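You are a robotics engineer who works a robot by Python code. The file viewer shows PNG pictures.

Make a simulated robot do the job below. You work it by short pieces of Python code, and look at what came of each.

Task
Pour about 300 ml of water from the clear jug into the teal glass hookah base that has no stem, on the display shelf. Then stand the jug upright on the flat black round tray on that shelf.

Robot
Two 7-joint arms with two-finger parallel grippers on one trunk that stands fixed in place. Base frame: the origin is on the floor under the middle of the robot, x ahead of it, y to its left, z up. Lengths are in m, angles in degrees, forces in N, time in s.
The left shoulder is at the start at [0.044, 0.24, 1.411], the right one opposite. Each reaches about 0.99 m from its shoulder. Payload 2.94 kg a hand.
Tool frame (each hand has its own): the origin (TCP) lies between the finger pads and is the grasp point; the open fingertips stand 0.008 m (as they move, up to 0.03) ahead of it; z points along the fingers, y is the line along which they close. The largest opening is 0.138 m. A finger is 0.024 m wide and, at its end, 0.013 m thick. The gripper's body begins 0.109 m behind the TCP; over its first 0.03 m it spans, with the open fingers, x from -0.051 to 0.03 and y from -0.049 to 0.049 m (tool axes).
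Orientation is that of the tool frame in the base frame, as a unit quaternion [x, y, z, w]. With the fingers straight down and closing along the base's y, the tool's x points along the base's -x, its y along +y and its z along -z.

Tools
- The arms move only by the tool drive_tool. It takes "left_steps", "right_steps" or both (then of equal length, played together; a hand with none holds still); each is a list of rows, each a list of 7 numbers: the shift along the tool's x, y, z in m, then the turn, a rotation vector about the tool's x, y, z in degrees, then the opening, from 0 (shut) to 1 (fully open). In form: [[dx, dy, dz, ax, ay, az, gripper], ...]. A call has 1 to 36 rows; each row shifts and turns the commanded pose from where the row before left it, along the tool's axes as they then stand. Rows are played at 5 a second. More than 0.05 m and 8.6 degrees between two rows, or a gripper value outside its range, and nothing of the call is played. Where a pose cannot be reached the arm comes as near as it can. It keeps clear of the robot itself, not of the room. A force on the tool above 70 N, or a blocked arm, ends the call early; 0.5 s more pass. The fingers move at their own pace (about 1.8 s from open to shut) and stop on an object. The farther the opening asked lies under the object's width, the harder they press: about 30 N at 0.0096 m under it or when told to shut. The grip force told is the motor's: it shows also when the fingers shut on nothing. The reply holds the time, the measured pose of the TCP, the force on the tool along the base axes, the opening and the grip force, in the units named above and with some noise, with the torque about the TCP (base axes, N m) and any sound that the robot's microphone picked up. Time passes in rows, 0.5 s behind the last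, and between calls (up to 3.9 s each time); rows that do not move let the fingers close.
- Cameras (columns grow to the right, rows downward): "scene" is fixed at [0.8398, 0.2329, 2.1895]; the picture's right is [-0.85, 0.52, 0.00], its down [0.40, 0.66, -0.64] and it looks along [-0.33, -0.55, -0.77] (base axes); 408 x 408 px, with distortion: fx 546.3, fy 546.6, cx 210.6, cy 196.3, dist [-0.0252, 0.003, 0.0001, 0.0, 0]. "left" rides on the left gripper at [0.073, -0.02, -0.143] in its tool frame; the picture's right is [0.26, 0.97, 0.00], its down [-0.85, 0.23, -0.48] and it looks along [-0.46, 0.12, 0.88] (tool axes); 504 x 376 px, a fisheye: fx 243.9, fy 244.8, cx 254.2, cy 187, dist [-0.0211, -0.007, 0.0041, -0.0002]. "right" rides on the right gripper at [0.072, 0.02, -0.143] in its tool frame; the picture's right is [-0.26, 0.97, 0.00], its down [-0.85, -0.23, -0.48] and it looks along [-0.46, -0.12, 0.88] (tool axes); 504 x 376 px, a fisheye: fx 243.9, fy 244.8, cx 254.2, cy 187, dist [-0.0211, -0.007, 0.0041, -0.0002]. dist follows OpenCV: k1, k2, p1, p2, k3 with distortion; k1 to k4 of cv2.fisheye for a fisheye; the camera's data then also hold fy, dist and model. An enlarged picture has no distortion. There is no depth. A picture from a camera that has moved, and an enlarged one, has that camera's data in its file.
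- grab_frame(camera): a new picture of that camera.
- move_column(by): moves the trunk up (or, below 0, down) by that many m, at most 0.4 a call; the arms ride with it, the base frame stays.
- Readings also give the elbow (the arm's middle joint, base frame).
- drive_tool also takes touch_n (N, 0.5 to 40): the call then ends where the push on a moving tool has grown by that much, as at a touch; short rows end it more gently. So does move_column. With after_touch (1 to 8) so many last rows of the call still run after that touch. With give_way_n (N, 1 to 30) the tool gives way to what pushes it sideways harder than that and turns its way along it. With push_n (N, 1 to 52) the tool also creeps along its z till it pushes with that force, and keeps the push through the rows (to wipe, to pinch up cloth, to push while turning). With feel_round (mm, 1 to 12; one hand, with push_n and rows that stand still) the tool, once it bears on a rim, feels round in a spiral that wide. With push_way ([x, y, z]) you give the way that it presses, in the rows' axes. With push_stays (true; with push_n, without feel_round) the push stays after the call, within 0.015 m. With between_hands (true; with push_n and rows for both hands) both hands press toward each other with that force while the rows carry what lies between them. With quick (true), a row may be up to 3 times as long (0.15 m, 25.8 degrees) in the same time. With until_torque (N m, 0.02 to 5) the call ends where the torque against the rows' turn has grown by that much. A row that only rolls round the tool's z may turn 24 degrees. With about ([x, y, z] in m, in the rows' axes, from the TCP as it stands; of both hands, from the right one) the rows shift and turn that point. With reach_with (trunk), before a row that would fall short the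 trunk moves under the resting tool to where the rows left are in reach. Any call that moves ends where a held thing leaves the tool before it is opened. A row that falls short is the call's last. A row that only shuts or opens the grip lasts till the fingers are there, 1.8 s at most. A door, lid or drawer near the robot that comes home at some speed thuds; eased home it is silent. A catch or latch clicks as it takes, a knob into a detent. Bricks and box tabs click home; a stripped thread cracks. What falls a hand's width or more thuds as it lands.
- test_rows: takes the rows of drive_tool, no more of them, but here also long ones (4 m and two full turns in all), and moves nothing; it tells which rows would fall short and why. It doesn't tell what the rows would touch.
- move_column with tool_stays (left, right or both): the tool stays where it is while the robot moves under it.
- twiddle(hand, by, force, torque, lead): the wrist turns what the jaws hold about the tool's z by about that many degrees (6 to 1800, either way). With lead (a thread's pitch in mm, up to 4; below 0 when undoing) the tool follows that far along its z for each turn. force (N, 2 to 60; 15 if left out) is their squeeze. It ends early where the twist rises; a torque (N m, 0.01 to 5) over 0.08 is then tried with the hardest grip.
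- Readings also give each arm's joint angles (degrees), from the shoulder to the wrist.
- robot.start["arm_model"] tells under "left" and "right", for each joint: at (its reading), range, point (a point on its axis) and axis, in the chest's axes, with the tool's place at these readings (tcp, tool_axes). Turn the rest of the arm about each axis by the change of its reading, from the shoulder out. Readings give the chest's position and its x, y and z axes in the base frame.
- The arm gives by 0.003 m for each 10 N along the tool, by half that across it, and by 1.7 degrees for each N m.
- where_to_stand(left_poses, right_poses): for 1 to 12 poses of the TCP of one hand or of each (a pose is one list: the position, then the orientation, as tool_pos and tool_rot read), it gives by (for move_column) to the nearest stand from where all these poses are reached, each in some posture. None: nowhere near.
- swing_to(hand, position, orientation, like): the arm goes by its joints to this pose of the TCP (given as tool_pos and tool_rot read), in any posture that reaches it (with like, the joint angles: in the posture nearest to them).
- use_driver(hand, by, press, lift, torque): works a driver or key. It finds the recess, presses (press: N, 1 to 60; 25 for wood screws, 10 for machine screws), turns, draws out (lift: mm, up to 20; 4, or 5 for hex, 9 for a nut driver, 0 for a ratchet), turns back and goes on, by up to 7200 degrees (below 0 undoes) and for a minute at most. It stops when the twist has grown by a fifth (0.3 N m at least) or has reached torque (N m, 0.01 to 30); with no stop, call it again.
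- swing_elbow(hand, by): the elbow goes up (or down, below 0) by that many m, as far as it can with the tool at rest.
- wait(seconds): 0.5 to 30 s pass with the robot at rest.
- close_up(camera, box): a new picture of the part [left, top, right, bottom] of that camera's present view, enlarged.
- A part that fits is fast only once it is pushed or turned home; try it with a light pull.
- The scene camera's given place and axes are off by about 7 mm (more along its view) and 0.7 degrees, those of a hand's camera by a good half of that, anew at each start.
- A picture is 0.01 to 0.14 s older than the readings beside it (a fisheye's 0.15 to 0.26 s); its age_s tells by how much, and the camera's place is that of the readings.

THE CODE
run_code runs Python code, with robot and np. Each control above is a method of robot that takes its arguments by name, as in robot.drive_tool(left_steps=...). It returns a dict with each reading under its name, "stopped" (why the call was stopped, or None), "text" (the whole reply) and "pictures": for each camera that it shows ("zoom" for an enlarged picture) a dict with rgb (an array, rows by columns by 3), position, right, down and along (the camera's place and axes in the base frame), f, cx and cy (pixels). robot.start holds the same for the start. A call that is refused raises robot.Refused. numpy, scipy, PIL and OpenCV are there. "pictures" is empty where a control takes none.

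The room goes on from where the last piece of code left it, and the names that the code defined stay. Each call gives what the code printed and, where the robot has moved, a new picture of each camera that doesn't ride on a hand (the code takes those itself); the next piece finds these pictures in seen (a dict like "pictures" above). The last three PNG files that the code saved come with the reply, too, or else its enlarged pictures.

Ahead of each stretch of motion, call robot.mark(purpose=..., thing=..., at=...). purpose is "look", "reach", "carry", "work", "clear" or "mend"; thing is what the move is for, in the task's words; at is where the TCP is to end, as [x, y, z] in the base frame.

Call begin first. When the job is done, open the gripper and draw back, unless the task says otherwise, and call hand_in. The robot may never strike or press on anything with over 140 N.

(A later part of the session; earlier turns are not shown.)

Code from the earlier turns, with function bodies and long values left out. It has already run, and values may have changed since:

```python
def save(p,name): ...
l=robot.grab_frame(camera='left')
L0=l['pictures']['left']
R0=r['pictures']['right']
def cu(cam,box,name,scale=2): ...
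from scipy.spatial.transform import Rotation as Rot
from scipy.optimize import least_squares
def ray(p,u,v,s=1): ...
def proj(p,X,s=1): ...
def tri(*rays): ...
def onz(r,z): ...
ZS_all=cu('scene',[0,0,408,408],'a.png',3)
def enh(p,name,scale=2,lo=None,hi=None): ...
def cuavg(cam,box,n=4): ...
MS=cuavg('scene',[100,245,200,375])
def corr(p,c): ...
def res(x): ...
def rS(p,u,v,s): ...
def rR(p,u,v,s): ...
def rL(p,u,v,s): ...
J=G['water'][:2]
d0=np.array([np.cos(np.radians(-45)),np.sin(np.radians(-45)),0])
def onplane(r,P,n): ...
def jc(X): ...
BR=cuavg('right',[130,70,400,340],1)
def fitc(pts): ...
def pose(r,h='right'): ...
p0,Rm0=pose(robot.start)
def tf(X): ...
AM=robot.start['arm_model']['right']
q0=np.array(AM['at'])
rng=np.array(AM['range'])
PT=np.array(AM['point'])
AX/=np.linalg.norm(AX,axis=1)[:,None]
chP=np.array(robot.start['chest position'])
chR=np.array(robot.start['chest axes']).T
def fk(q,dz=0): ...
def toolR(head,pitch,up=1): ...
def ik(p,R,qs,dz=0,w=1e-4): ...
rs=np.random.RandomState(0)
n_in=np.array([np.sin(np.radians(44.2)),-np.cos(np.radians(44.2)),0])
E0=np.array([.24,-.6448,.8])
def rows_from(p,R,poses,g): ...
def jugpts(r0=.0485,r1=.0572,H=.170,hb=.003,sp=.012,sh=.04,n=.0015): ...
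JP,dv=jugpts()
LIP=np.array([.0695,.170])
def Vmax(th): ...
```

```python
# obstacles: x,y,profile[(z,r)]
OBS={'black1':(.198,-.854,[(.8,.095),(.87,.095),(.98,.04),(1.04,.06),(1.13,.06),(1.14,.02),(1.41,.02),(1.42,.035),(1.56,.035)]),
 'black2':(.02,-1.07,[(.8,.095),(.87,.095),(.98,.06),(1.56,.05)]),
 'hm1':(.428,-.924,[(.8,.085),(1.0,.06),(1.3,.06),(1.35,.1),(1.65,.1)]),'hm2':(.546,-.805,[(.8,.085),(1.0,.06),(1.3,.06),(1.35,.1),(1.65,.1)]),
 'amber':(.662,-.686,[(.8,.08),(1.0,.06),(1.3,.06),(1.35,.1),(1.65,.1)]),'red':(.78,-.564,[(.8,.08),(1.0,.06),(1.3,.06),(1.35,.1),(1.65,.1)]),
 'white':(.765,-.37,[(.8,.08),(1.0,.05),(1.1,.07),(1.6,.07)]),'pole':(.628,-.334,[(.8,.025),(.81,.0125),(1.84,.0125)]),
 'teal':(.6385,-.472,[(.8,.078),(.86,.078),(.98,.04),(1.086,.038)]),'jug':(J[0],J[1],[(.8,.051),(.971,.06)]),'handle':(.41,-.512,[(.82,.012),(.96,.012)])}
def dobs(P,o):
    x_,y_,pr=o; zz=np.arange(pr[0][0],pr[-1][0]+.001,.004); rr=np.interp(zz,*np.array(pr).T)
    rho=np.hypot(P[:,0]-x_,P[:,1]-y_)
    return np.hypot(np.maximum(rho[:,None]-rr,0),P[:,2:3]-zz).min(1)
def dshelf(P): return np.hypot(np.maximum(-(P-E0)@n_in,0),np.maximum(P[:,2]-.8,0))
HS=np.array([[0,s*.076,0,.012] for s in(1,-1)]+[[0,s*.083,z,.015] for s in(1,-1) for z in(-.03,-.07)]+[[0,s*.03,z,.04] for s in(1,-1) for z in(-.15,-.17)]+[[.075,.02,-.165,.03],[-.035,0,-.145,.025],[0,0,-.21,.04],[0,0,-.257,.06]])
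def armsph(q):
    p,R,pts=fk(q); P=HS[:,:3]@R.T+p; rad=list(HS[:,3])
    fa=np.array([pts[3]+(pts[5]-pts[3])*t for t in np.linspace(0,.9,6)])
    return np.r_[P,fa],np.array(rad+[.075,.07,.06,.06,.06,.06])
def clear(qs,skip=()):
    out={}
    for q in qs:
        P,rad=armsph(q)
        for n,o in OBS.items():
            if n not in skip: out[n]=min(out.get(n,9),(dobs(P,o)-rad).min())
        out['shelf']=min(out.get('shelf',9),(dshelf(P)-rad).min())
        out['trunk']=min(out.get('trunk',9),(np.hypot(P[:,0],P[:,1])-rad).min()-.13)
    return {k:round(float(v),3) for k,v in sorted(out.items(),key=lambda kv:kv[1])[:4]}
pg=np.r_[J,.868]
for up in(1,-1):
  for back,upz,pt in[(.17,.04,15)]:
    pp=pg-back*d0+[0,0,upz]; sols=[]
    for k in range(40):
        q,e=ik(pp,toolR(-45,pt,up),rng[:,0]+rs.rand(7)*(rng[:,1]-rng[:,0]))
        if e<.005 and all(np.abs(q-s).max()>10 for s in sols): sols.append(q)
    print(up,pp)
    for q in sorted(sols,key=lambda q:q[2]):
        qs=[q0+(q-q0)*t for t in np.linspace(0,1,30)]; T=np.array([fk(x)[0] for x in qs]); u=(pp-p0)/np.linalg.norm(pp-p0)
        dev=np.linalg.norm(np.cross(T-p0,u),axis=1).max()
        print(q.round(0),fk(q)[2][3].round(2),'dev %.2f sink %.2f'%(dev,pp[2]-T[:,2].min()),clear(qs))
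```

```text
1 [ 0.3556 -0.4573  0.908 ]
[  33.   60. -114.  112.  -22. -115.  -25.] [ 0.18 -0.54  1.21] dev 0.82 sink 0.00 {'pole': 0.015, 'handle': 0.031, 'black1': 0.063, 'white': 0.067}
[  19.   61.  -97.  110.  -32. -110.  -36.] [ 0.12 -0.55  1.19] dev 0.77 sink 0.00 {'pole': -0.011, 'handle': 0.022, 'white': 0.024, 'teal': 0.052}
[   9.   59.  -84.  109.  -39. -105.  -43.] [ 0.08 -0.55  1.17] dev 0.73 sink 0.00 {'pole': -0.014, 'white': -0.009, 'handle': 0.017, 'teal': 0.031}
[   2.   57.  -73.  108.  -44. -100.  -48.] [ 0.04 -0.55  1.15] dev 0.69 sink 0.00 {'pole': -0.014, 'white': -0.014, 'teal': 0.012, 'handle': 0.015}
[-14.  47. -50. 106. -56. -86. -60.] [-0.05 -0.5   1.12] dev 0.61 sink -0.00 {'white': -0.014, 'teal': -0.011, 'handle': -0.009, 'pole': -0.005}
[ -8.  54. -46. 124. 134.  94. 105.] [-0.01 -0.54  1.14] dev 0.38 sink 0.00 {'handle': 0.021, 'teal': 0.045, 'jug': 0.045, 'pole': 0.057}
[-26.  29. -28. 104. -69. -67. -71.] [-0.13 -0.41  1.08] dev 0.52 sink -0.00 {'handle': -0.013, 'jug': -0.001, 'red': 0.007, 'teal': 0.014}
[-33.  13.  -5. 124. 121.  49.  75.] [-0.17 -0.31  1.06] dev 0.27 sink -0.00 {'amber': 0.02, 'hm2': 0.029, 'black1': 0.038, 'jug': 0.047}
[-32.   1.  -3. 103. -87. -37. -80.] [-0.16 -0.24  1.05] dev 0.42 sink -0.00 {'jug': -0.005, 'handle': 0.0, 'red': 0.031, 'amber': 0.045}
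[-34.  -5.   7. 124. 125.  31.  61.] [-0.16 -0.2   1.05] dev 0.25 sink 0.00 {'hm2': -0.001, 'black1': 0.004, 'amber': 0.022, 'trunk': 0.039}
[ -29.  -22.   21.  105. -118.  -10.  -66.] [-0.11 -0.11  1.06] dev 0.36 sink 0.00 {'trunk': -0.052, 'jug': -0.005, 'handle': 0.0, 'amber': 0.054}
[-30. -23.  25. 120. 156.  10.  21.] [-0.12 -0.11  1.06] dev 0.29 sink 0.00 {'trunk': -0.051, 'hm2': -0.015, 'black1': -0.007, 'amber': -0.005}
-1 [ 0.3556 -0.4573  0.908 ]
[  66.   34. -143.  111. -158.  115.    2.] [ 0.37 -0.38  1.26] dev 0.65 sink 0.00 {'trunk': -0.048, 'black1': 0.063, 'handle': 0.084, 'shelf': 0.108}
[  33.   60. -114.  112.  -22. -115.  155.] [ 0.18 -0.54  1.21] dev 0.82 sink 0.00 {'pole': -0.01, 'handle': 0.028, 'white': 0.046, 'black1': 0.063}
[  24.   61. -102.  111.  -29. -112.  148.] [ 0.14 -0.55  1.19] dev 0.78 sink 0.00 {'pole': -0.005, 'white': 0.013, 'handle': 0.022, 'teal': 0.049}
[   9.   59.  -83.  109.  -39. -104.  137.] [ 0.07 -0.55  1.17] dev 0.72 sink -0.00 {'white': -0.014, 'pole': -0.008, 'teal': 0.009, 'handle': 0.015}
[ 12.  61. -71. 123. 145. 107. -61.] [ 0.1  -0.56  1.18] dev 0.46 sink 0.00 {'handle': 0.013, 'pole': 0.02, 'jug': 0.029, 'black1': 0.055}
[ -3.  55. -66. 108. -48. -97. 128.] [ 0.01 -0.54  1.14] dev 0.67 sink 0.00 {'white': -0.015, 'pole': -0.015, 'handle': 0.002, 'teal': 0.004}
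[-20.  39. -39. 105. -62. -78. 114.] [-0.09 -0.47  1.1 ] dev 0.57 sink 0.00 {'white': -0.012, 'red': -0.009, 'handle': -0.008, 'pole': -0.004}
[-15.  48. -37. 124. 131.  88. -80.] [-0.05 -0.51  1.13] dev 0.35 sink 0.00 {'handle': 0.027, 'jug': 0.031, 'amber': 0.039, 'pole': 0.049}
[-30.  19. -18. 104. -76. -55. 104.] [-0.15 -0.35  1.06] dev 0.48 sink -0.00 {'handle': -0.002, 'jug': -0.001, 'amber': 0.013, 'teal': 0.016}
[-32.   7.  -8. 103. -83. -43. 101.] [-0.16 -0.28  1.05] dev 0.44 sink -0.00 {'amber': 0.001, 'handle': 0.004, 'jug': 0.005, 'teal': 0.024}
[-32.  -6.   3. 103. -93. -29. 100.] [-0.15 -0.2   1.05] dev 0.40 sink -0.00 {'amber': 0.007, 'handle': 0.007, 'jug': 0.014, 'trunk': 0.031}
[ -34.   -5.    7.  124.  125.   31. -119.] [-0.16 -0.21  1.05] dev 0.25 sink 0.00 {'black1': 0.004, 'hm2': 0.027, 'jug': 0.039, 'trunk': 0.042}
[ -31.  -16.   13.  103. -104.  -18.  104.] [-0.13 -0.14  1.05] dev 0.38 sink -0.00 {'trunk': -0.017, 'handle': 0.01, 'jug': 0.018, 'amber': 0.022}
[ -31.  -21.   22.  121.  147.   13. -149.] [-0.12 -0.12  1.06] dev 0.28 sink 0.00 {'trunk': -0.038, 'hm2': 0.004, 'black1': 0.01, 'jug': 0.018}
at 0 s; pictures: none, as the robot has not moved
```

```python
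def rodr(a,t):
    K=np.array([[0,-a[2],a[1]],[a[2],0,-a[0]],[-a[1],a[0],0]]); return np.eye(3)+np.sin(t)*K+(1-np.cos(t))*K@K
TA=Rot.from_matrix(np.array(AM['tool_axes']).T).as_matrix(); TC=np.array(AM['tcp']); chR=Rot.from_matrix(chR).as_matrix()
def fkj(q,dz=0):
    R=chR.copy();t=chP+[0,0,dz];pts=[];ax=[]
    for i in range(7):
        pts.append(R@PT[i]+t);ax.append(R@AX[i])
        Ri=rodr(AX[i],np.radians(q[i]-q0[i])); t=t+R@(PT[i]-Ri@PT[i]);R=R@Ri
    p=R@TC+t;pts=np.array(pts);ax=np.array(ax)
    return p,R@TA,pts,np.r_[np.cross(ax,p-pts).T,ax.T]
def fk(q,dz=0): return fkj(q,dz)[:3]
def emu(q,poses,dz=0,k0=0.):
    out=[];errs=[];mid=rng.mean(1);half=(rng[:,1]-rng[:,0])/2
    for p,R in poses:
        for it in range(6):
            a,b,_,Jm=fkj(q,dz); e=np.r_[p-a,Rot.from_matrix(R@b.T).as_rotvec()]
            Jp=Jm.T@np.linalg.inv(Jm@Jm.T+1e-4*np.eye(6)); dq=Jp@e
            if it==0 and k0: dq+=(np.eye(7)-Jp@Jm)@(-k0*((q-mid)/half)**3)
            q=np.clip(q+np.degrees(dq),rng[:,0],rng[:,1])
        out.append(q);errs.append(np.linalg.norm(e[:3])+.2*np.linalg.norm(e[3:]))
    return np.array(out),np.array(errs)
def interp(keys,st=.02,sa=4):
    out=[]
    for (pa,Ra),(pb,Rb) in zip(keys[:-1],keys[1:]):
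        rv=Rot.from_matrix(Ra.T@Rb).as_rotvec(); n=int(max(np.linalg.norm(pb-pa)/st,np.degrees(np.linalg.norm(rv))/sa))+1
        out+=[(pa+(pb-pa)*t,Ra@Rot.from_rotvec(rv*t).as_matrix()) for t in np.arange(1,n+1)/n]
    return out
def rest(up,pt=7):
    Rg=toolR(-45,pt,up); pg=np.r_[J,.87]
    return [(pg-0.15*d0+[0,0,.02],Rg),(pg,Rg),(pg+[0,0,.1],Rg),(np.array([.51,-.426,1.07]),toolR(-20,pt+40,up)),(np.array([.51,-.426,1.14]),toolR(-20,pt+68,up)),(np.array([.49,-.45,1.03]),toolR(-25,pt,up)),(np.array([.329,-.653,.92]),toolR(-50,pt,up)),(np.array([.329,-.653,.873]),toolR(-50,pt,up)),(np.array([.329,-.653,.89])-.14*d0,toolR(-50,pt,up))]
for up in(1,-1):
  for via in [[((.2,-.62,1.15),-80,45)],[((.2,-.62,1.2),-90,30)],[((.22,-.62,1.05),-70,45)],[((.2,-.64,1.0),-90,70),((.28,-.58,.95),-60,30)],[((.2,-.64,1.0),-130,90),((.28,-.58,.95),-50,30)],[((.3,-.6,1.2),-45,30),((.33,-.52,1.05),-30,10)],[((.18,-.64,1.1),-20,80),((.3,-.55,1.0),-20,30)]]:
    seq=[(np.array(p),toolR(h,t,up)) for p,h,t in via]+rest(up)
    t=robot.test_rows(right_steps=rows_from(p0,Rm0,seq,1))
    qs,er=emu(q0,interp([(p0,Rm0)]+seq[:len(via)+1]))
    print(up,via,'\n   ',t['text'][:150],'\n   ',qs[-1].round(0),er.max().round(3))
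```

```text
1 [((0.2, -0.62, 1.15), -80, 45)] 
    right hand would fall short: row 2, 3, 10 (row 2: joint 4 at its end (1 is at the shoulder); short by 0.342 m and 51.0 degrees; another posture of the 
    [-23. -23.  35. 110. 147.  -6.  26.] 0.27
1 [((0.2, -0.62, 1.2), -90, 30)] 
    right hand would fall short: row 1, 2, 3, 4, 5, 6, 7, 8, 9, 10 (row 1: joint 4 at its end (1 is at the shoulder); short by 0.007 m and 4.0 degrees; an 
    [-22. -23.  34. 114. 123.  -4.  48.] 0.204
1 [((0.22, -0.62, 1.05), -70, 45)] 
    right hand would fall short: row 2, 3, 10 (row 2: joint 2, 3 at its end (1 is at the shoulder); short by 0.1 m and 17.0 degrees; another posture of th 
    [-23. -23.  35. 111. 146.  -6.  27.] 0.31
1 [((0.2, -0.64, 1.0), -90, 70), ((0.28, -0.58, 0.95), -60, 30)] 
    right hand would fall short: row 3, 4, 5, 6, 7, 8, 9, 10, 11 (row 3: joint 1, 2 at its end (1 is at the shoulder); short by 0.115 m and 21.0 degrees;  
    [-23. -23.  35. 111. 145.  -6.  28.] 0.244
1 [((0.2, -0.64, 1.0), -130, 90), ((0.28, -0.58, 0.95), -50, 30)] 
    right hand would fall short: row 3, 4, 5, 6, 7, 8, 9, 10, 11 (row 3: joint 1, 2 at its end (1 is at the shoulder); short by 0.099 m and 15.0 degrees;  
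    [-21. -23.  33. 116. 104.  -2.  65.] 0.289
1 [((0.3, -0.6, 1.2), -45, 30), ((0.33, -0.52, 1.05), -30, 10)] 
    right hand would fall short: row 1, 2, 3, 4, 11 (row 1: joint 4 at its end (1 is at the shoulder); short by 0.05 m and 32.0 degrees; another posture o 
    [ 170.  147.   98.  116.  139.  115. -172.] 0.526
1 [((0.18, -0.64, 1.1), -20, 80), ((0.3, -0.55, 1.0), -20, 30)] 
    right hand would fall short: row 2, 3, 4, 5, 6, 8, 9, 10, 11 (row 2: joint 3, 5, 6 at its end (1 is at the shoulder); short by 0.06 m and 17.0 degrees 
    [ 170.  147.   99.  115.  140.  115. -172.] 0.641
-1 [((0.2, -0.62, 1.15), -80, 45)] 
    right hand would fall short: row 1, 2, 3, 4, 5, 6, 7, 8, 9, 10 (row 1: joint 4 at its end (1 is at the shoulder); short by 0.125 m and 49.0 degrees; a 
    [-24. -23.  33. 105. 164.  -9. 172.] 0.272
-1 [((0.2, -0.62, 1.2), -90, 30)] 
    right hand would fall short: row 1, 2, 3, 4, 5, 6, 7, 8, 9, 10 (row 1: joint 4 at its end (1 is at the shoulder); short by 0.113 m and 64.0 degrees; a 
    [-24. -23.  33. 105. 164.  -9. 172.] 0.232
-1 [((0.22, -0.62, 1.05), -70, 45)] 
    right hand would fall short: row 1, 2, 3, 4, 5, 6, 7, 8, 9, 10 (row 1: joint 4, 5 at its end (1 is at the shoulder); short by 0.115 m and 29.0 degrees 
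    [-24. -23.  33. 105. 164.  -9. 172.] 0.34
-1 [((0.2, -0.64, 1.0), -90, 70), ((0.28, -0.58, 0.95), -60, 30)] 
    right hand would fall short: row 2, 3, 4, 5, 6, 7, 8, 9, 10, 11 (row 2: joint 5 at its end (1 is at the shoulder); short by 0.074 m and 33.0 degrees;  
    [-24. -23.  33. 105. 164.  -9. 172.] 0.245
-1 [((0.2, -0.64, 1.0), -130, 90), ((0.28, -0.58, 0.95), -50, 30)] 
    right hand would fall short: row 2, 3, 4, 5, 6, 7, 8, 9, 10, 11 (row 2: joint 5 at its end (1 is at the shoulder); short by 0.055 m and 49.0 degrees;  
    [-24. -23.  33. 105. 164.  -9. 172.] 0.287
-1 [((0.3, -0.6, 1.2), -45, 30), ((0.33, -0.52, 1.05), -30, 10)] 
    right hand would fall short: row 1, 2, 3, 4, 5, 6, 7, 8, 9, 10, 11 (row 1: joint 4 at its end (1 is at the shoulder); short by 0.113 m and 38.0 degree 
    [170. 147. 127. 111. 125.  94. -67.] 0.262
-1 [((0.18, -0.64, 1.1), -20, 80), ((0.3, -0.55, 1.0), -20, 30)] 
    right hand would fall short: row 3, 4, 5, 6, 7, 8, 9, 10, 11 (row 3: joint 1, 2 at its end (1 is at the shoulder); short by 0.062 m and 13.0 degrees;  
    [170. 147. 127. 111. 125.  94. -67.] 0.227
at 0 s; pictures: scene
```

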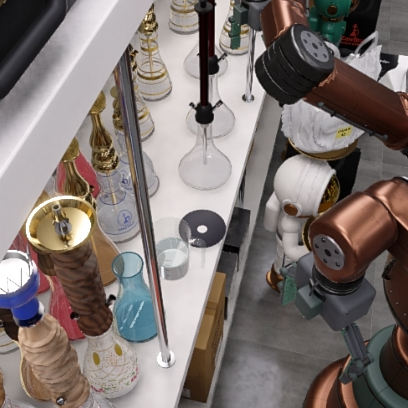

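```python
import time
from scipy.optimize import minimize
from scipy.ndimage import map_coordinates
gx=np.arange(-.6,1.0,.02);gy=np.arange(-1.3,.4,.02);gz=np.arange(.6,1.95,.02)
GP=np.stack(np.meshgrid(gx,gy,gz,indexing='ij'),-1).reshape(-1,3)
OBS['pole2']=(-.208,-1.147,[(.8,.0125),(1.84,.0125)]); OBS['lefthand']=(.51,0,[(1.4,.1),(1.75,.1)])
OBS['astroW']=(-.17,-.75,[(.6,.15),(.76,.12)]);OBS['astroR']=(.62,0,[(.6,.15),(.76,.12)])
D=np.minimum(dshelf(GP),np.hypot(np.maximum(-(GP-E0)@n_in,0),np.maximum(1.83-GP[:,2],0)))
for n,o in OBS.items():
    rho=np.arange(0,2.2,.005); T=np.stack(np.meshgrid(rho,gz,indexing='ij'),-1).reshape(-1,2)
    tab=dobs(np.c_[T[:,0]+o[0],np.full(len(T),o[1]),T[:,1]],o).reshape(len(rho),len(gz))
    D=np.minimum(D,map_coordinates(tab,[np.hypot(GP[:,0]-o[0],GP[:,1]-o[1])/.005,(GP[:,2]-.6)/.02],order=1,mode='nearest'))
D=D.reshape(len(gx),len(gy),len(gz))
def sdf(P): return map_coordinates(D,((P.reshape(-1,3)-[-.6,-1.3,.6])/.02).T,order=1,mode='nearest').reshape(P.shape[:-1])
KK=[np.array([[0,-a[2],a[1]],[a[2],0,-a[0]],[-a[1],a[0],0]]) for a in AX]
def fkb(Q,dz=0):
    n=len(Q);R=np.tile(chR,(n,1,1));t=np.tile(chP+[0,0,dz],(n,1));pts=[]
    for i in range(7):
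        pts.append(R@PT[i]+t); a=np.radians(Q[:,i]-q0[i])[:,None,None]
        Ri=np.eye(3)+np.sin(a)*KK[i]+(1-np.cos(a))*(KK[i]@KK[i]); t=t+np.einsum('nij,nj->ni',R,PT[i]-Ri@PT[i]);R=R@Ri
    return R@TC+t,R@TA,np.stack(pts,1)
RAD=np.r_[HS[:,3],.075,.07,.06,.06,.06,.06]
def seg(qa,qb,n=20):
    Q=qa+(qb-qa)*np.linspace(0,1,n)[:,None]; p,R,pts=fkb(Q)
    P=np.concatenate([np.einsum('nij,kj->nki',R,HS[:,:3])+p[:,None],pts[:,3:4]+(pts[:,5:6]-pts[:,3:4])*np.linspace(0,.9,6)[None,:,None]],1)
    cl=(sdf(P)-RAD).min(1); tr=(np.hypot(P[...,0],P[...,1])-RAD).min()-.15
    u=p[-1]-p[0];L=np.linalg.norm(u);u=u/L; s=np.clip((p-p[0])@u,0,L); dev=np.linalg.norm(p-p[0]-s[:,None]*u,axis=1).max()
    dev2=np.linalg.norm(p-p[0]-np.linspace(0,L,n)[:,None]*u,axis=1).max()
    ang=np.arccos(np.clip((np.einsum('nij,nij->n',R[1:],R[:-1])-1)/2,-1,1)).sum()
    return dict(cl=cl,tr=tr,dev=dev,dev2=dev2,sink=min(p[0,2],p[-1,2])-p[:,2].min(),len=np.linalg.norm(np.diff(p,axis=0),axis=1).sum(),ang=ang,p=p,R=R,pts=pts)
pp=np.r_[J,.87]-.17*d0+[0,0,.06]
qE,e=ik(pp,toolR(-45,20,1),np.array([-14,47,-50,106,-56,-86,-60.]));print(qE,e,seg(qE,qE+.1)['cl'][0])
def pen(s,c=.09): return 30*(np.maximum(c-s['cl'],0).mean()*3+max(.03-s['tr'],0)+max(s['dev2']-.16,0)+max(s['sink']-.02,0))
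def cost(qm):
    a=seg(q0,qm);b=seg(qm,qE); return a['len']+b['len']+.1*(a['ang']+b['ang'])+pen(a)+pen(b,np.linspace(.09,.05,20))+.0005*(np.abs(qm-q0).max()+np.abs(qE-qm).max())
t0=time.time();best=[]
for k in range(10):
    s=minimize(cost,np.clip((q0+qE)/2+rs.randn(7)*35,rng[:,0]+8,rng[:,1]-8),method='Nelder-Mead',bounds=list(zip(rng[:,0]+6,rng[:,1]-6)),options=dict(maxfev=1500,adaptive=True))
    best.append((s.fun,s.x))
    if time.time()-t0>50:break
for f,qm in sorted(best,key=lambda b:b[0])[:6]:
    a=seg(q0,qm);b=seg(qm,qE)
    print(round(f,2),qm.round(0),a['p'][-1].round(2),a['R'][-1][:,2].round(2),[(s['cl'].min().round(3),s['tr'].round(2),s['dev2'].round(2),s['len'].round(2),np.degrees(s['ang']).round()) for s in(a,b)])
```

```text
[-15.0599  49.9691 -47.9369 114.2133 -49.738  -86.5973 -65.3828] 4.479478494956387e-06 0.0846277425720467
2.66 [-60. -17.  46. 138. -39.  82. -45.] [ 0.11 -0.32  1.28] [0.88 0.4  0.25] [(np.float64(0.064), np.float64(0.03), np.float64(0.16), np.float64(0.56), np.float64(239.0)), (np.float64(0.058), np.float64(0.07), np.float64(0.18), np.float64(0.64), np.float64(115.0))]
2.66 [-60. -17.  46. 138. -39.  82. -45.] [ 0.11 -0.32  1.28] [0.88 0.4  0.25] [(np.float64(0.064), np.float64(0.03), np.float64(0.16), np.float64(0.56), np.float64(239.0)), (np.float64(0.058), np.float64(0.07), np.float64(0.18), np.float64(0.64), np.float64(115.0))]
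2.66 [-60. -16.  46. 138. -40.  83. -43.] [ 0.11 -0.32  1.27] [0.88 0.41 0.25] [(np.float64(0.064), np.float64(0.03), np.float64(0.16), np.float64(0.57), np.float64(238.0)), (np.float64(0.059), np.float64(0.07), np.float64(0.18), np.float64(0.64), np.float64(116.0))]
2.66 [-60. -17.  46. 138. -38.  80. -21.] [ 0.11 -0.34  1.28] [0.89 0.36 0.27] [(np.float64(0.064), np.float64(0.03), np.float64(0.16), np.float64(0.55), np.float64(238.0)), (np.float64(0.06), np.float64(0.07), np.float64(0.18), np.float64(0.64), np.float64(122.0))]
2.72 [-60. -17.  48. 137. -37.  79. -16.] [ 0.11 -0.35  1.28] [0.91 0.32 0.27] [(np.float64(0.064), np.float64(0.03), np.float64(0.16), np.float64(0.55), np.float64(240.0)), (np.float64(0.059), np.float64(0.07), np.float64(0.18), np.float64(0.63), np.float64(122.0))]
2.74 [-60. -17.  52. 137. -36.  75.  33.] [ 0.1  -0.38  1.29] [0.94 0.23 0.25] [(np.float64(0.064), np.float64(0.03), np.float64(0.16), np.float64(0.53), np.float64(246.0)), (np.float64(0.06), np.float64(0.07), np.float64(0.18), np.float64(0.63), np.float64(146.0))]
at 0 s; pictures: none, as the robot has not moved
```

```python
def swivel(q):
    _,_,pts=fk(q); S_,E_,W_=pts[1],pts[3],pts[5]; u=(W_-S_)/np.linalg.norm(W_-S_); upv=np.array([0,0,1.])-u*u[2]; upv/=np.linalg.norm(upv); lf=np.cross(upv,u)
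    return np.degrees(np.arctan2((E_-S_)@lf,(E_-S_)@upv))%360
print(swivel(q0))
Rpp=toolR(-45,15,1); pp=np.r_[J,.87]-.16*d0+[0,0,.04]
def cost1(qm):
    a=seg(q0,qm); p=a['p'][-1];R=a['R'][-1]
    return a['len']+.1*a['ang']+pen(a,.085)+1.3*np.linalg.norm(p-pp)+.15*Rot.from_matrix(R.T@Rpp).magnitude()+.02*max(185-swivel(qm),0)
t0=time.time();best=[]
for k in range(10):
    s=minimize(cost1,np.clip(np.array([-20,20,0,120,120,70,70])+rs.randn(7)*20,rng[:,0]+8,rng[:,1]-8),method='Nelder-Mead',bounds=list(zip(rng[:,0]+8,rng[:,1]-8)),options=dict(maxfev=2000,adaptive=True))
    best.append((s.fun,s.x))
    if time.time()-t0>50:break
for f,qm in sorted(best,key=lambda b:b[0])[:6]:
    a=seg(q0,qm)
    print(round(f,2),qm.round(0),round(swivel(qm)),a['p'][-1].round(2),a['R'][-1][:,2].round(2),a['R'][-1][:,0].round(2),[float(v) for v in(a['cl'].min().round(3),a['tr'].round(2),a['dev2'].round(2),a['len'].round(2),np.degrees(a['ang']).round())],a['pts'][-1,3].round(2))
```

```text
65.82918067384091
1.49 [  4.   7.  19. 136.  67. 107.  71.] 185 [ 0.16 -0.57  1.25] [-0.73 -0.68  0.09] [-0.37  0.5   0.78] [0.064, 0.08, 0.11, 0.29, 109.0] [ 0.07 -0.3   1.01]
1.49 [  4.   7.  19. 136.  67. 107.  71.] 185 [ 0.16 -0.57  1.25] [-0.73 -0.68  0.09] [-0.37  0.5   0.78] [0.064, 0.08, 0.11, 0.29, 109.0] [ 0.07 -0.3   1.01]
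1.49 [  4.   7.  19. 136.  67. 107.  71.] 185 [ 0.16 -0.57  1.25] [-0.73 -0.67  0.09] [-0.37  0.5   0.78] [0.064, 0.09, 0.11, 0.28, 108.0] [ 0.08 -0.3   1.01]
1.49 [  4.   7.  19. 136.  67. 107.  71.] 185 [ 0.16 -0.57  1.25] [-0.73 -0.68  0.09] [-0.37  0.5   0.78] [0.064, 0.09, 0.11, 0.29, 109.0] [ 0.07 -0.3   1.01]
1.49 [  3.   7.  19. 136.  67. 107.  72.] 185 [ 0.16 -0.57  1.25] [-0.72 -0.68  0.09] [-0.38  0.5   0.78] [0.064, 0.08, 0.11, 0.29, 109.0] [ 0.07 -0.3   1.01]
1.49 [  3.   6.  19. 136.  67. 107.  72.] 185 [ 0.16 -0.57  1.24] [-0.72 -0.69  0.09] [-0.37  0.5   0.78] [0.064, 0.08, 0.11, 0.29, 109.0] [ 0.07 -0.3   1.01]
at 0 s; pictures: none, as the robot has not moved
```

```python
def cost2(qm):
    a=seg(q0,qm); p=a['p'][-1];R=a['R'][-1]
    return .7*a['len']+.1*a['ang']+pen(a,.10)+1.3*np.linalg.norm(p-pp)+.35*Rot.from_matrix(R.T@Rpp).magnitude()+.02*max(200-swivel(qm),0)
best=[]
for k in range(5):
    s=minimize(cost2,np.clip(np.array([-10,15,0,130,90,80,70])+rs.randn(7)*10,rng[:,0]+10,rng[:,1]-10),method='Nelder-Mead',bounds=list(zip(rng[:,0]+10,rng[:,1]-10)),options=dict(maxfev=2500,adaptive=True))
    best.append((s.fun,s.x))
for f,qm in sorted(best,key=lambda b:b[0])[:3]:
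    a=seg(q0,qm)
    print(round(f,2),qm.round(0),round(swivel(qm)),a['p'][-1].round(2),a['R'][-1][:,2].round(2),a['R'][-1][:,0].round(2),[float(v) for v in(a['cl'].min().round(3),a['tr'].round(2),a['dev2'].round(2),a['len'].round(2),np.degrees(a['ang']).round())],a['pts'][-1,3].round(2))
qm=sorted(best,key=lambda b:b[0])[0][1]; a=seg(q0,qm)
print(np.c_[a['p'],a['R'][:,:,2],a['pts'][:,5],a['cl']].round(3))
pm,Rmm,_=fk(qm)
keys=[(pm,Rmm)]+rest(1); q=qm
for ka,kb in zip(keys[:-1],keys[1:]):
    qs,er=emu(q,interp([ka,kb]),k0=.08); q=qs[-1]; print(q.round(0),round(swivel(q)),er.max().round(4),np.abs(qs[:,5]).min().round(),clear(qs[::2],skip=('jug','handle')))
```

```text
2.01 [-21.  11.  -0. 134.  59. 105.  87.] 200 [ 0.14 -0.54  1.22] [-0.45 -0.73  0.52] [-0.27  0.66  0.7 ] [0.064, 0.1, 0.16, 0.45, 147.0] [-0.09 -0.32  1.03]
2.01 [-22.  11.  -0. 134.  60. 105.  88.] 200 [ 0.14 -0.54  1.22] [-0.45 -0.73  0.51] [-0.27  0.66  0.7 ] [0.064, 0.1, 0.16, 0.45, 147.0] [-0.1  -0.32  1.03]
2.02 [-15.  13.   4. 134.  66. 103.  77.] 200 [ 0.17 -0.56  1.23] [-0.46 -0.76  0.45] [-0.21  0.59  0.78] [0.064, 0.11, 0.16, 0.42, 142.0] [-0.05 -0.33  1.03]
[[ 0.183 -0.659  1.38  -0.    -0.    -1.     0.183 -0.659  1.637  0.064]
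 [ 0.156 -0.662  1.387 -0.125 -0.056 -0.991  0.188 -0.648  1.642  0.071]
 [ 0.134 -0.663  1.398 -0.25  -0.108 -0.962  0.198 -0.636  1.646  0.083]
 [ 0.118 -0.661  1.412 -0.372 -0.156 -0.915  0.214 -0.621  1.647  0.096]
 [ 0.109 -0.658  1.426 -0.488 -0.201 -0.85   0.234 -0.606  1.644  0.107]
 [ 0.105 -0.652  1.44  -0.593 -0.243 -0.768  0.258 -0.59   1.637  0.117]
 [ 0.107 -0.646  1.451 -0.686 -0.281 -0.671  0.283 -0.574  1.623  0.125]
 [ 0.114 -0.639  1.459 -0.764 -0.317 -0.562  0.31  -0.557  1.603  0.133]
 [ 0.124 -0.631  1.462 -0.825 -0.35  -0.444  0.336 -0.541  1.576  0.14 ]
 [ 0.136 -0.623  1.461 -0.867 -0.382 -0.319  0.359 -0.525  1.543  0.148]
 [ 0.15  -0.615  1.455 -0.89  -0.414 -0.193  0.379 -0.509  1.504  0.157]
 [ 0.164 -0.607  1.443 -0.893 -0.444 -0.068  0.393 -0.493  1.46   0.166]
 [ 0.176 -0.6    1.425 -0.878 -0.476  0.053  0.401 -0.477  1.412  0.172]
 [ 0.185 -0.592  1.403 -0.846 -0.508  0.164  0.402 -0.462  1.361  0.183]
 [ 0.191 -0.584  1.377 -0.799 -0.541  0.264  0.396 -0.445  1.31   0.185]
 [ 0.192 -0.576  1.348 -0.739 -0.576  0.35   0.382 -0.428  1.258  0.191]
 [ 0.188 -0.568  1.317 -0.671 -0.612  0.419  0.36  -0.411  1.21   0.198]
 [ 0.178 -0.558  1.285 -0.598 -0.649  0.47   0.332 -0.392  1.164  0.183]
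 [ 0.163 -0.548  1.253 -0.524 -0.688  0.502  0.297 -0.371  1.124  0.175]
 [ 0.142 -0.537  1.222 -0.452 -0.727  0.517  0.258 -0.35   1.09   0.187]]
[-28.  19. -13. 115. 106.  56.  93.] 211 0.0 56.0 {'shelf': 0.084, 'trunk': 0.088, 'teal': 0.135, 'pole': 0.197}
[-12.  24.  -4.  96. 115.  47.  95.] 224 0.0 47.0 {'teal': 0.04, 'shelf': 0.05, 'amber': 0.143, 'hm2': 0.143}
[-16.  29.   1. 113. 132.  52.  78.] 226 0.0 47.0 {'teal': 0.038, 'shelf': 0.055, 'amber': 0.126, 'hm2': 0.127}
[ 20. -17.  52. 134. 164.  94. -33.] 155 0.2117 53.0 {'trunk': 0.037, 'teal': 0.048, 'pole': 0.129, 'hm2': 0.144}
[ 60. -15.  70. 126. 126. 115. -58.] 133 0.051 98.0 {'trunk': 0.033, 'pole': 0.069, 'teal': 0.102, 'white': 0.143}
[-21.  18.   8. 126. 154.  32.  46.] 210 0.2286 32.0 {'trunk': -0.033, 'pole': 0.071, 'teal': 0.077, 'white': 0.148}
[-29.   9.  24. 111. 126.  24.  76.] 218 0.0 24.0 {'black1': 0.076, 'teal': 0.095, 'shelf': 0.105, 'pole': 0.106}
[-24.   3.  27. 104. 110.  17.  86.] 209 0.0 17.0 {'shelf': 0.061, 'black1': 0.062, 'trunk': 0.092, 'hm2': 0.167}
[-41. -12.  19. 118.  84.  16. 105.] 210 0.0 14.0 {'trunk': 0.039, 'shelf': 0.063, 'black1': 0.069, 'hm2': 0.184}
at 0 s; pictures: none, as the robot has not moved
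```

```python
def iks(p,R,sw,qs,dz=0):
    def f(q):
        a,b,_=fk(q,dz); return np.r_[(a-p)*10,Rot.from_matrix(b@R.T).as_rotvec()*3,np.radians((swivel(q)-sw+180)%360-180)]
    s=least_squares(f,qs,method='lm'); return (s.x+180)%360-180,np.linalg.norm(s.fun)
def margin(q): return np.minimum(q-rng[:,0],rng[:,1]-q).min()
def fam(p,R,sg,dz=0):
    out={}
    for sw in range(100,331,10):
        for q5 in(-120,0,120):
            seed=np.array([20,np.interp(sw,[100,180,270,330],[-20,0,70,90]),np.interp(sw,[100,180,330],[110,25,-110]),110,q5,sg*70,0.])
            q,e=iks(p,R,sw,seed,dz)
            if e<1e-4 and q[5]*sg>0 and margin(q)>0: out[sw]=q;break
    return out
KP={'pre':rest(1)[0],'grasp':rest(1)[1],'mid':(np.array([.49,-.5,1.02]),toolR(-35,25)),'tilt40':(np.array([.52,-.416,1.07]),toolR(-25,47)),'pour':(np.array([.52,-.416,1.14]),toolR(-25,75)),'tray':rest(1)[7]}
for dz in(0,.12):
  for n,(p,R) in KP.items():
    for sg in(1,-1):
        o=fam(p,R,sg,dz); print(dz,n,sg,' '.join('%d:%d'%(k,margin(q)) for k,q in o.items()))
```

```text
0 pre 1 160:3 170:10 180:18 190:26 200:29 210:29 220:29 230:29 240:29 250:28 260:21 270:14 280:8 290:3
0 pre -1 170:10 180:18 190:25 200:33 210:39 220:42 230:43 240:36 250:28 260:21 270:14 280:8 290:3
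0 grasp 1 100:3 110:0 170:12 180:18 190:24 200:31 210:38 220:44 230:46 240:43 250:39 260:35 270:31 280:26 290:21 300:15 310:9 320:3
0 grasp -1 100:2 170:12 180:16 190:25 200:31 210:38 220:44 230:51 240:57 250:50 260:44 270:39 280:34 290:29 300:25 310:21 320:19 330:13
0 mid 1 
0 mid -1 170:8 180:19 190:25 200:25 210:25 220:25 230:25 240:24 250:24 260:23 270:23 280:22 290:21 300:20 310:20 320:3
0 tilt40 1 220:1 230:6 240:10 250:13 260:16 270:19 280:20 290:19 300:19 310:19 320:12 330:1
0 tilt40 -1 150:2 180:8 190:15 200:15 210:14 220:13 230:12 240:11 250:11 260:10 270:10 280:9 290:9 300:10 310:1
0 pour 1 100:2 110:1 120:3 130:1 240:6 250:14 260:22 270:31 280:39 290:39 300:24 310:3 320:3
0 pour -1 100:4 110:3 120:4 130:1 240:6 250:14 260:19 270:18 280:17 290:17 300:17 310:1
0 tray 1 110:7 120:8 130:4 140:2 150:1 200:19 210:26 220:33 230:37 240:37 250:37 260:38 270:40 280:39 290:35 300:31 310:26 320:21 330:15
0 tray -1 100:6 110:12 120:7 130:3 140:0 150:0 160:1 170:4 210:26 220:33 230:39 240:38 250:38 260:40 270:42 280:44 290:38 300:32 310:27 320:22 330:18
0.12 pre 1 150:2 160:8 170:13 180:19 190:25 200:31 210:37 220:43 230:45 240:39 250:33 260:27 270:22 280:17 290:12 300:9 310:6
0.12 pre -1 150:1 170:4 180:18 190:24 200:30 210:36 220:42 230:45 240:39 250:33 260:27 270:21 280:17 290:12 300:9 310:6 320:5 330:4
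0.12 grasp 1 100:1 140:4 170:20 180:23 190:27 200:32 210:36 220:40 230:45 240:47 250:46 260:43 270:41 280:35 290:29 300:23 310:16 320:9 330:2
0.12 grasp -1 100:12 110:10 120:9 130:10 140:11 150:12 160:14 190:2 200:17 210:33 220:39 230:38 240:38 250:38 260:39 270:40 280:41 290:38 300:35 310:33 320:23 330:13
0.12 mid 1 160:2 210:3 220:5 230:7 240:7 250:7 260:6 270:4 280:2 290:0
0.12 mid -1 160:5 170:12 180:19 190:26 200:34 210:42 220:45 230:44 240:44 250:43 260:43 270:42 280:41 290:38 300:35 310:29 320:15 330:3
0.12 tilt40 1 250:1 260:3 270:4 280:5 290:6 300:6 310:5 320:5 330:4
0.12 tilt40 -1 170:2 180:11 190:20 200:27 210:26 220:26 230:25 240:25 250:24 260:24 270:23 280:23 290:23 300:23 310:15 320:1
0.12 pour 1 100:0 130:1 140:5 150:3 210:1 220:6 230:11 240:17 250:24 260:31 270:38 280:43 290:43 300:41 310:21 320:5
0.12 pour -1 100:1 110:0 120:0 130:2 140:6 150:2 210:1 220:6 230:11 240:17 250:24 260:23 270:23 280:22 290:21 300:22 310:13
0.12 tray 1 100:0 110:13 120:16 130:14 140:12 150:8 160:0 180:7 190:19 200:24 210:28 220:33 230:38 240:42 250:42 260:41 270:39 280:37 290:34 300:31 310:28 320:24 330:19
0.12 tray -1 100:7 110:16 120:14 130:12 140:10 150:10 160:11 170:12 180:15 190:5 210:0 220:17 230:32 240:43 250:48 260:48 270:48 280:48 290:43 300:38 310:34 320:30 330:27
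at 0 s; pictures: none, as the robot has not moved
```

```python
def swv(pts):
    S_,E_,W_=pts[1],pts[3],pts[5]; u=(W_-S_)/np.linalg.norm(W_-S_); upv=np.array([0,0,1.])-u*u[2]; upv/=np.linalg.norm(upv); lf=np.cross(upv,u)
    return np.degrees(np.arctan2((E_-S_)@lf,(E_-S_)@upv))%360
qG,_=iks(pp,Rpp,255,np.array([-14,47,-50,106,-56,-86,-60.]));print(qG)
def cost3(x):
    qm,qe=x[:7],x[7:]
    a=seg(q0,qm,14);b=seg(qm,qe,14); p=b['p'][-1];R=b['R'][-1]
    ang=np.arccos(np.clip((np.trace(R.T@Rpp)-1)/2,-1,1))
    return a['len']+b['len']+.12*(a['ang']+b['ang']+ang)+pen(a,np.minimum(np.linspace(.064,.2,14),.10))+pen(b,.09)+1.1*np.linalg.norm(p-pp)+.01*max(245-swv(b['pts'][-1]),0)+.01*max(qe[5]+50,0)+.0003*(np.abs(qm-q0).sum()+np.abs(qe-qm).sum()+np.abs(qG-qe).sum())
lo=np.maximum(rng[:,0]+10,[-45,-10,-200,0,-200,-200,-200]);hi=rng[:,1]-8
t0=time.time();best3=[]
while time.time()-t0<80:
    x=np.r_[np.clip((q0+qG)/2+rs.randn(7)*35,lo,hi),qG]
    s=minimize(cost3,x,method='SLSQP',bounds=list(zip(np.r_[lo,lo],np.r_[hi,hi])),options=dict(maxiter=150,eps=.05,ftol=1e-7))
    best3.append((s.fun,s.x))
print(len(best3))
def show(x):
    qm,qe=x[:7],x[7:]
    for s,q in((seg(q0,qm),qm),(seg(qm,qe),qe)):
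        print('   ',q.round(0),round(swivel(q)),s['p'][-1].round(2),s['R'][-1][:,2].round(2),s['R'][-1][:,0].round(2),[float(v) for v in(s['cl'].min().round(3),s['tr'].round(2),s['dev2'].round(2),s['len'].round(2),np.degrees(s['ang']).round())],s['pts'][-1,3].round(2))
for f,x in sorted(best3,key=lambda b:b[0])[:8]: print(round(f,2)); show(x)
```

```text
[ -9.5593  51.2337 -55.4948 106.5091 -51.8477 -89.7909 -57.0577]
125
2.1
    [-26.  -5.  49. 111. -18.  86.  -5.] 209 [ 0.15 -0.48  1.26] [0.48 0.29 0.83] [ 0.48 -0.87  0.02] [0.064, 0.04, 0.14, 0.41, 208.0] [-0.13 -0.23  1.04]
    [-45.  70.  -9. 136. -39. -50. -55.] 277 [ 0.37 -0.49  1.09] [ 0.87 -0.3  -0.39] [ 0.23 -0.46  0.86] [0.093, 0.04, 0.16, 0.46, 123.0] [-0.14 -0.58  1.3 ]
2.15
    [-45.  -0.  33. 122. -25.  93. -34.] 231 [ 0.12 -0.35  1.27] [0.48 0.61 0.63] [ 0.45 -0.79  0.41] [0.064, 0.09, 0.16, 0.55, 203.0] [-0.23 -0.24  1.1 ]
    [-40.  60. -28. 134. -60. -50. -45.] 274 [ 0.33 -0.38  1.03] [ 0.91 -0.18 -0.38] [ 0.22 -0.57  0.79] [0.104, 0.11, 0.15, 0.45, 101.0] [-0.16 -0.55  1.23]
2.26
    [-24.  -5.  64. 132. -11.  34.  -7.] 206 [ 0.11 -0.61  1.4 ] [ 0.53 -0.3   0.79] [-0.09 -0.95 -0.3 ] [0.064, 0.04, 0.16, 0.43, 238.0] [-0.12 -0.23  1.04]
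    [-45.  58. -10. 132. -50. -65. -52.] 269 [ 0.32 -0.56  1.1 ] [ 0.75 -0.62 -0.23] [-0.06 -0.4   0.92] [0.139, 0.04, 0.15, 0.51, 123.0] [-0.18 -0.54  1.25]
2.29
    [-40.  -5.  42. 132. -22.  77.  -2.] 221 [ 0.14 -0.38  1.34] [0.57 0.43 0.7 ] [ 0.57 -0.82  0.05] [0.064, 0.06, 0.16, 0.5, 210.0] [-0.2  -0.21  1.08]
    [-19.  69. -37. 132. -53. -59. -51.] 270 [ 0.43 -0.39  1.09] [ 0.96 -0.18 -0.22] [ 0.14 -0.38  0.92] [0.101, 0.07, 0.16, 0.54, 113.0] [-0.04 -0.59  1.24]
2.34
    [-31.   1.  48. 124.  -8.  77.  87.] 214 [ 0.12 -0.47  1.36] [0.4  0.34 0.85] [ 0.73  0.45 -0.52] [0.064, 0.08, 0.14, 0.41, 212.0] [-0.16 -0.26  1.05]
    [-29.  50. -21. 133. -52. -51. -54.] 247 [ 0.42 -0.41  1.1 ] [ 0.94 -0.28 -0.21] [ 0.  -0.6  0.8] [0.09, 0.08, 0.16, 0.53, 183.0] [-0.12 -0.52  1.16]
2.37
    [-42.   1.  37. 135. -20.  84.  -3.] 224 [ 0.12 -0.33  1.36] [0.4  0.63 0.67] [ 0.73 -0.65  0.18] [0.064, 0.09, 0.16, 0.53, 196.0] [-0.22 -0.25  1.09]
    [-12.  53. -41. 131. -61. -68. -52.] 241 [ 0.45 -0.34  1.12] [ 0.96 -0.28 -0.07] [-0.09 -0.53  0.84] [0.124, 0.11, 0.16, 0.53, 115.0] [-0.03 -0.53  1.14]
2.38
    [  21.   -7.   64.  114.  -26.   68. -109.] 155 [ 0.26 -0.51  1.42] [0.03 0.08 1.  ] [-1.   -0.06  0.04] [0.064, 0.05, 0.15, 0.4, 244.0] [ 0.17 -0.22  1.03]
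    [-20.  54.  -5. 135. -75. -76. -60.] 245 [ 0.37 -0.51  1.38] [ 0.6  -0.58  0.55] [-0.67  0.02  0.74] [0.106, 0.05, 0.16, 0.37, 78.0] [-0.06 -0.55  1.17]
2.39
    [-11.  -4.  62. 120. -17.  77. -83.] 191 [ 0.14 -0.49  1.37] [0.32 0.31 0.9 ] [-0.82 -0.38  0.42] [0.064, 0.03, 0.13, 0.37, 226.0] [-0.04 -0.25  1.01]
    [-14.  67.  -3. 135. -60. -74. -70.] 253 [ 0.43 -0.5   1.43] [ 0.7  -0.48  0.53] [-0.55  0.12  0.83] [0.107, 0.03, 0.16, 0.41, 83.0] [-0.01 -0.59  1.24]
at 0 s; pictures: none, as the robot has not moved
```

```python
def selfcl(s):
    P=np.einsum('nij,kj->nki',s['R'],HS[:-2,:3])+s['p'][:,None]; S_=s['pts'][:,1:2];E_=s['pts'][:,3:4]; u=E_-S_
    t=np.clip(((P-S_)*u).sum(-1)/(u*u).sum(-1),0,1); return (np.linalg.norm(P-S_-t[...,None]*u,axis=-1)-HS[:-2,3]).min()-.08
def costN(x,devm=.16):
    Q=np.r_[q0,x].reshape(-1,7); c=0
    for i in range(len(Q)-1):
        s=seg(Q[i],Q[i+1],12)
        c+=s['len']+.12*s['ang']+pen(s,np.minimum(np.linspace(.064,.2,12),.10) if i==0 else .085)+10*max(.12-selfcl(s),0)+.0003*np.abs(Q[i+1]-Q[i]).sum()+.5*max(s['R'][:,2,2].max()-.3,0)
    p=s['p'][-1];R=s['R'][-1];qe=Q[-1]
    return c+.12*np.arccos(np.clip((np.trace(R.T@Rpp)-1)/2,-1,1))+1.1*np.linalg.norm(p-pp)+.01*max(245-swv(s['pts'][-1]),0)+.01*max(qe[5]+45,0)+.0003*np.abs(qG-qe).sum()
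def showN(x):
    Q=np.r_[q0,x].reshape(-1,7)
    for qa,q in zip(Q[:-1],Q[1:]):
        s=seg(qa,q)
        print('   ',q.round(0),round(swivel(q)),s['p'][-1].round(2),s['R'][-1][:,2].round(2),s['R'][-1][:,0].round(2),[float(v) for v in(s['cl'].min().round(3),s['tr'].round(2),selfcl(s).round(2),s['dev2'].round(2),s['len'].round(2),np.degrees(s['ang']).round())],s['pts'][-1,3].round(2))
BN={}
for N,T in((2,30),(3,70)):
    t0=time.time();b=[]
    while time.time()-t0<T:
        x=np.concatenate([np.clip(q0+(qG-q0)*(i+1)/N+rs.randn(7)*30*(i<N-1),lo,hi) for i in range(N)])
        s=minimize(costN,x,method='SLSQP',bounds=list(zip(np.tile(lo,N),np.tile(hi,N))),options=dict(maxiter=400,eps=.05,ftol=1e-8))
        b.append((s.fun,s.x))
    BN[N]=sorted(b,key=lambda b:b[0]); print(N,len(b))
    for f,x in BN[N][:4]: print(round(f,2)); showN(x)
```

```text
2 20
2.56
    [-45.  -8.  54. 119. -32.  81. -22.] 231 [ 0.11 -0.45  1.25] [0.86 0.28 0.42] [ 0.17 -0.94  0.29] [0.064, 0.06, 0.12, 0.16, 0.51, 237.0] [-0.23 -0.2   1.1 ]
    [-19.  55. -30. 130. -52. -71. -52.] 248 [ 0.43 -0.44  1.1 ] [ 0.86 -0.48 -0.17] [-0.12 -0.52  0.85] [0.085, 0.08, 0.12, 0.16, 0.47, 80.0] [-0.06 -0.54  1.16]
3.01
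    [ 20. -10.  51. 123. -31.  71. -44.] 156 [ 0.26 -0.4   1.46] [-0.07  0.29  0.95] [-0.24 -0.93  0.26] [0.064, 0.03, 0.12, 0.16, 0.48, 191.0] [ 0.16 -0.2   1.04]
    [-18.  55. -15. 136. -64. -68. -54.] 245 [ 0.44 -0.46  1.3 ] [ 0.84 -0.47  0.28] [-0.47 -0.34  0.82] [0.12, 0.03, 0.12, 0.16, 0.46, 109.0] [-0.05 -0.55  1.17]
3.05
    [ 33.  35.  50. 118.  -7.  86.  17.] 168 [ 0.11 -0.4   1.56] [-0.54  0.78  0.32] [ 0.4  -0.1   0.91] [0.064, 0.23, 0.13, 0.16, 0.5, 127.0] [ 0.24 -0.46  1.16]
    [ 35.  68. -22. 136. -48. -49. -40.] 246 [ 0.48 -0.24  1.64] [0.66 0.18 0.73] [-0.45 -0.69  0.57] [0.086, 0.2, 0.14, 0.16, 0.53, 111.0] [ 0.2  -0.57  1.29]
3.1
    [ 52.   6.  36. 122. -35.  77. -21.] 154 [ 0.2  -0.27  1.61] [-0.62  0.59  0.51] [-0.04 -0.68  0.74] [0.064, 0.17, 0.12, 0.16, 0.6, 135.0] [ 0.34 -0.25  1.17]
    [ 19.  66. -26. 136. -77. -63. -41.] 250 [ 0.44 -0.28  1.54] [0.57 0.01 0.82] [-0.71 -0.49  0.5 ] [0.088, 0.15, 0.12, 0.16, 0.45, 108.0] [ 0.14 -0.58  1.24]
3 20
2.3
    [ 36.  21.  30. 111.  -9. 104.  -6.] 173 [ 0.21 -0.36  1.48] [-0.8   0.56  0.22] [ 0.18 -0.13  0.98] [0.064, 0.22, 0.12, 0.14, 0.47, 111.0] [ 0.28 -0.37  1.12]
    [-10.  80.  -9. 113. -29.  65. -57.] 266 [ 0.35 -0.25  1.21] [ 0.01  0.96 -0.28] [0.65 0.21 0.73] [0.147, 0.22, 0.13, 0.12, 0.41, 79.0] [ 0.02 -0.62  1.31]
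    [-11.  68. -57. 128. -52. -63. -57.] 274 [ 0.38 -0.34  0.98] [ 0.9  -0.12 -0.42] [ 0.37 -0.29  0.88] [0.087, 0.13, 0.19, 0.11, 0.33, 91.0] [-0.02 -0.58  1.22]
2.34
    [ 33.  30.  32. 113.   2. 105. -18.] 179 [ 0.16 -0.41  1.49] [-0.83  0.53  0.16] [ 0.02 -0.26  0.97] [0.064, 0.24, 0.13, 0.14, 0.43, 105.0] [ 0.25 -0.43  1.14]
    [-43.  87.  27. 117. -25.  63. -27.] 273 [ 0.33 -0.32  1.26] [ 0.17  0.9  -0.41] [ 0.93 -0.02  0.36] [0.149, 0.24, 0.13, 0.11, 0.38, 115.0] [-0.05 -0.62  1.39]
    [  4.  86. -57. 128. -44. -43. -23.] 289 [ 0.47 -0.35  1.05] [ 0.9   0.11 -0.42] [ 0.4  -0.59  0.7 ] [0.085, 0.24, 0.2, 0.07, 0.28, 66.0] [ 0.05 -0.62  1.33]
2.34
    [ 41.  22.  37. 100. -18. 107. -36.] 167 [ 0.26 -0.38  1.5 ] [-0.65  0.7   0.3 ] [-0.19 -0.53  0.83] [0.064, 0.25, 0.12, 0.16, 0.5, 122.0] [ 0.3  -0.38  1.15]
    [-45.  57.  17. 136. -58.   2. -57.] 259 [ 0.4  -0.36  1.24] [ 0.94  0.33 -0.1 ] [ 0.15 -0.11  0.98] [0.108, 0.25, 0.12, 0.11, 0.4, 122.0] [-0.17 -0.55  1.25]
    [-20.  66. -48. 132. -59. -80. -61.] 270 [ 0.36 -0.41  1.06] [ 0.88 -0.42 -0.22] [ 0.15 -0.2   0.97] [0.103, 0.12, 0.16, 0.05, 0.22, 49.0] [-0.06 -0.58  1.22]
2.4
    [ 43.  18.  53. 111.   5. 104.   1.] 153 [ 0.13 -0.47  1.45] [-0.85  0.49  0.19] [-0.03 -0.39  0.92] [0.064, 0.24, 0.12, 0.08, 0.28, 105.0] [ 0.3  -0.36  1.15]
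    [-43.  52.  39. 122. -29.  32. -42.] 247 [ 0.38 -0.48  1.34] [0.9  0.44 0.06] [ 0.24 -0.59  0.77] [0.123, 0.24, 0.12, 0.14, 0.43, 134.0] [-0.18 -0.53  1.23]
    [-23.  70. -35. 129. -51. -73. -49.] 275 [ 0.4  -0.48  1.08] [ 0.87 -0.46 -0.2 ] [ 0.04 -0.33  0.94] [0.084, 0.19, 0.2, 0.09, 0.34, 62.0] [-0.06 -0.59  1.25]
at 0 s; pictures: none, as the robot has not moved
```

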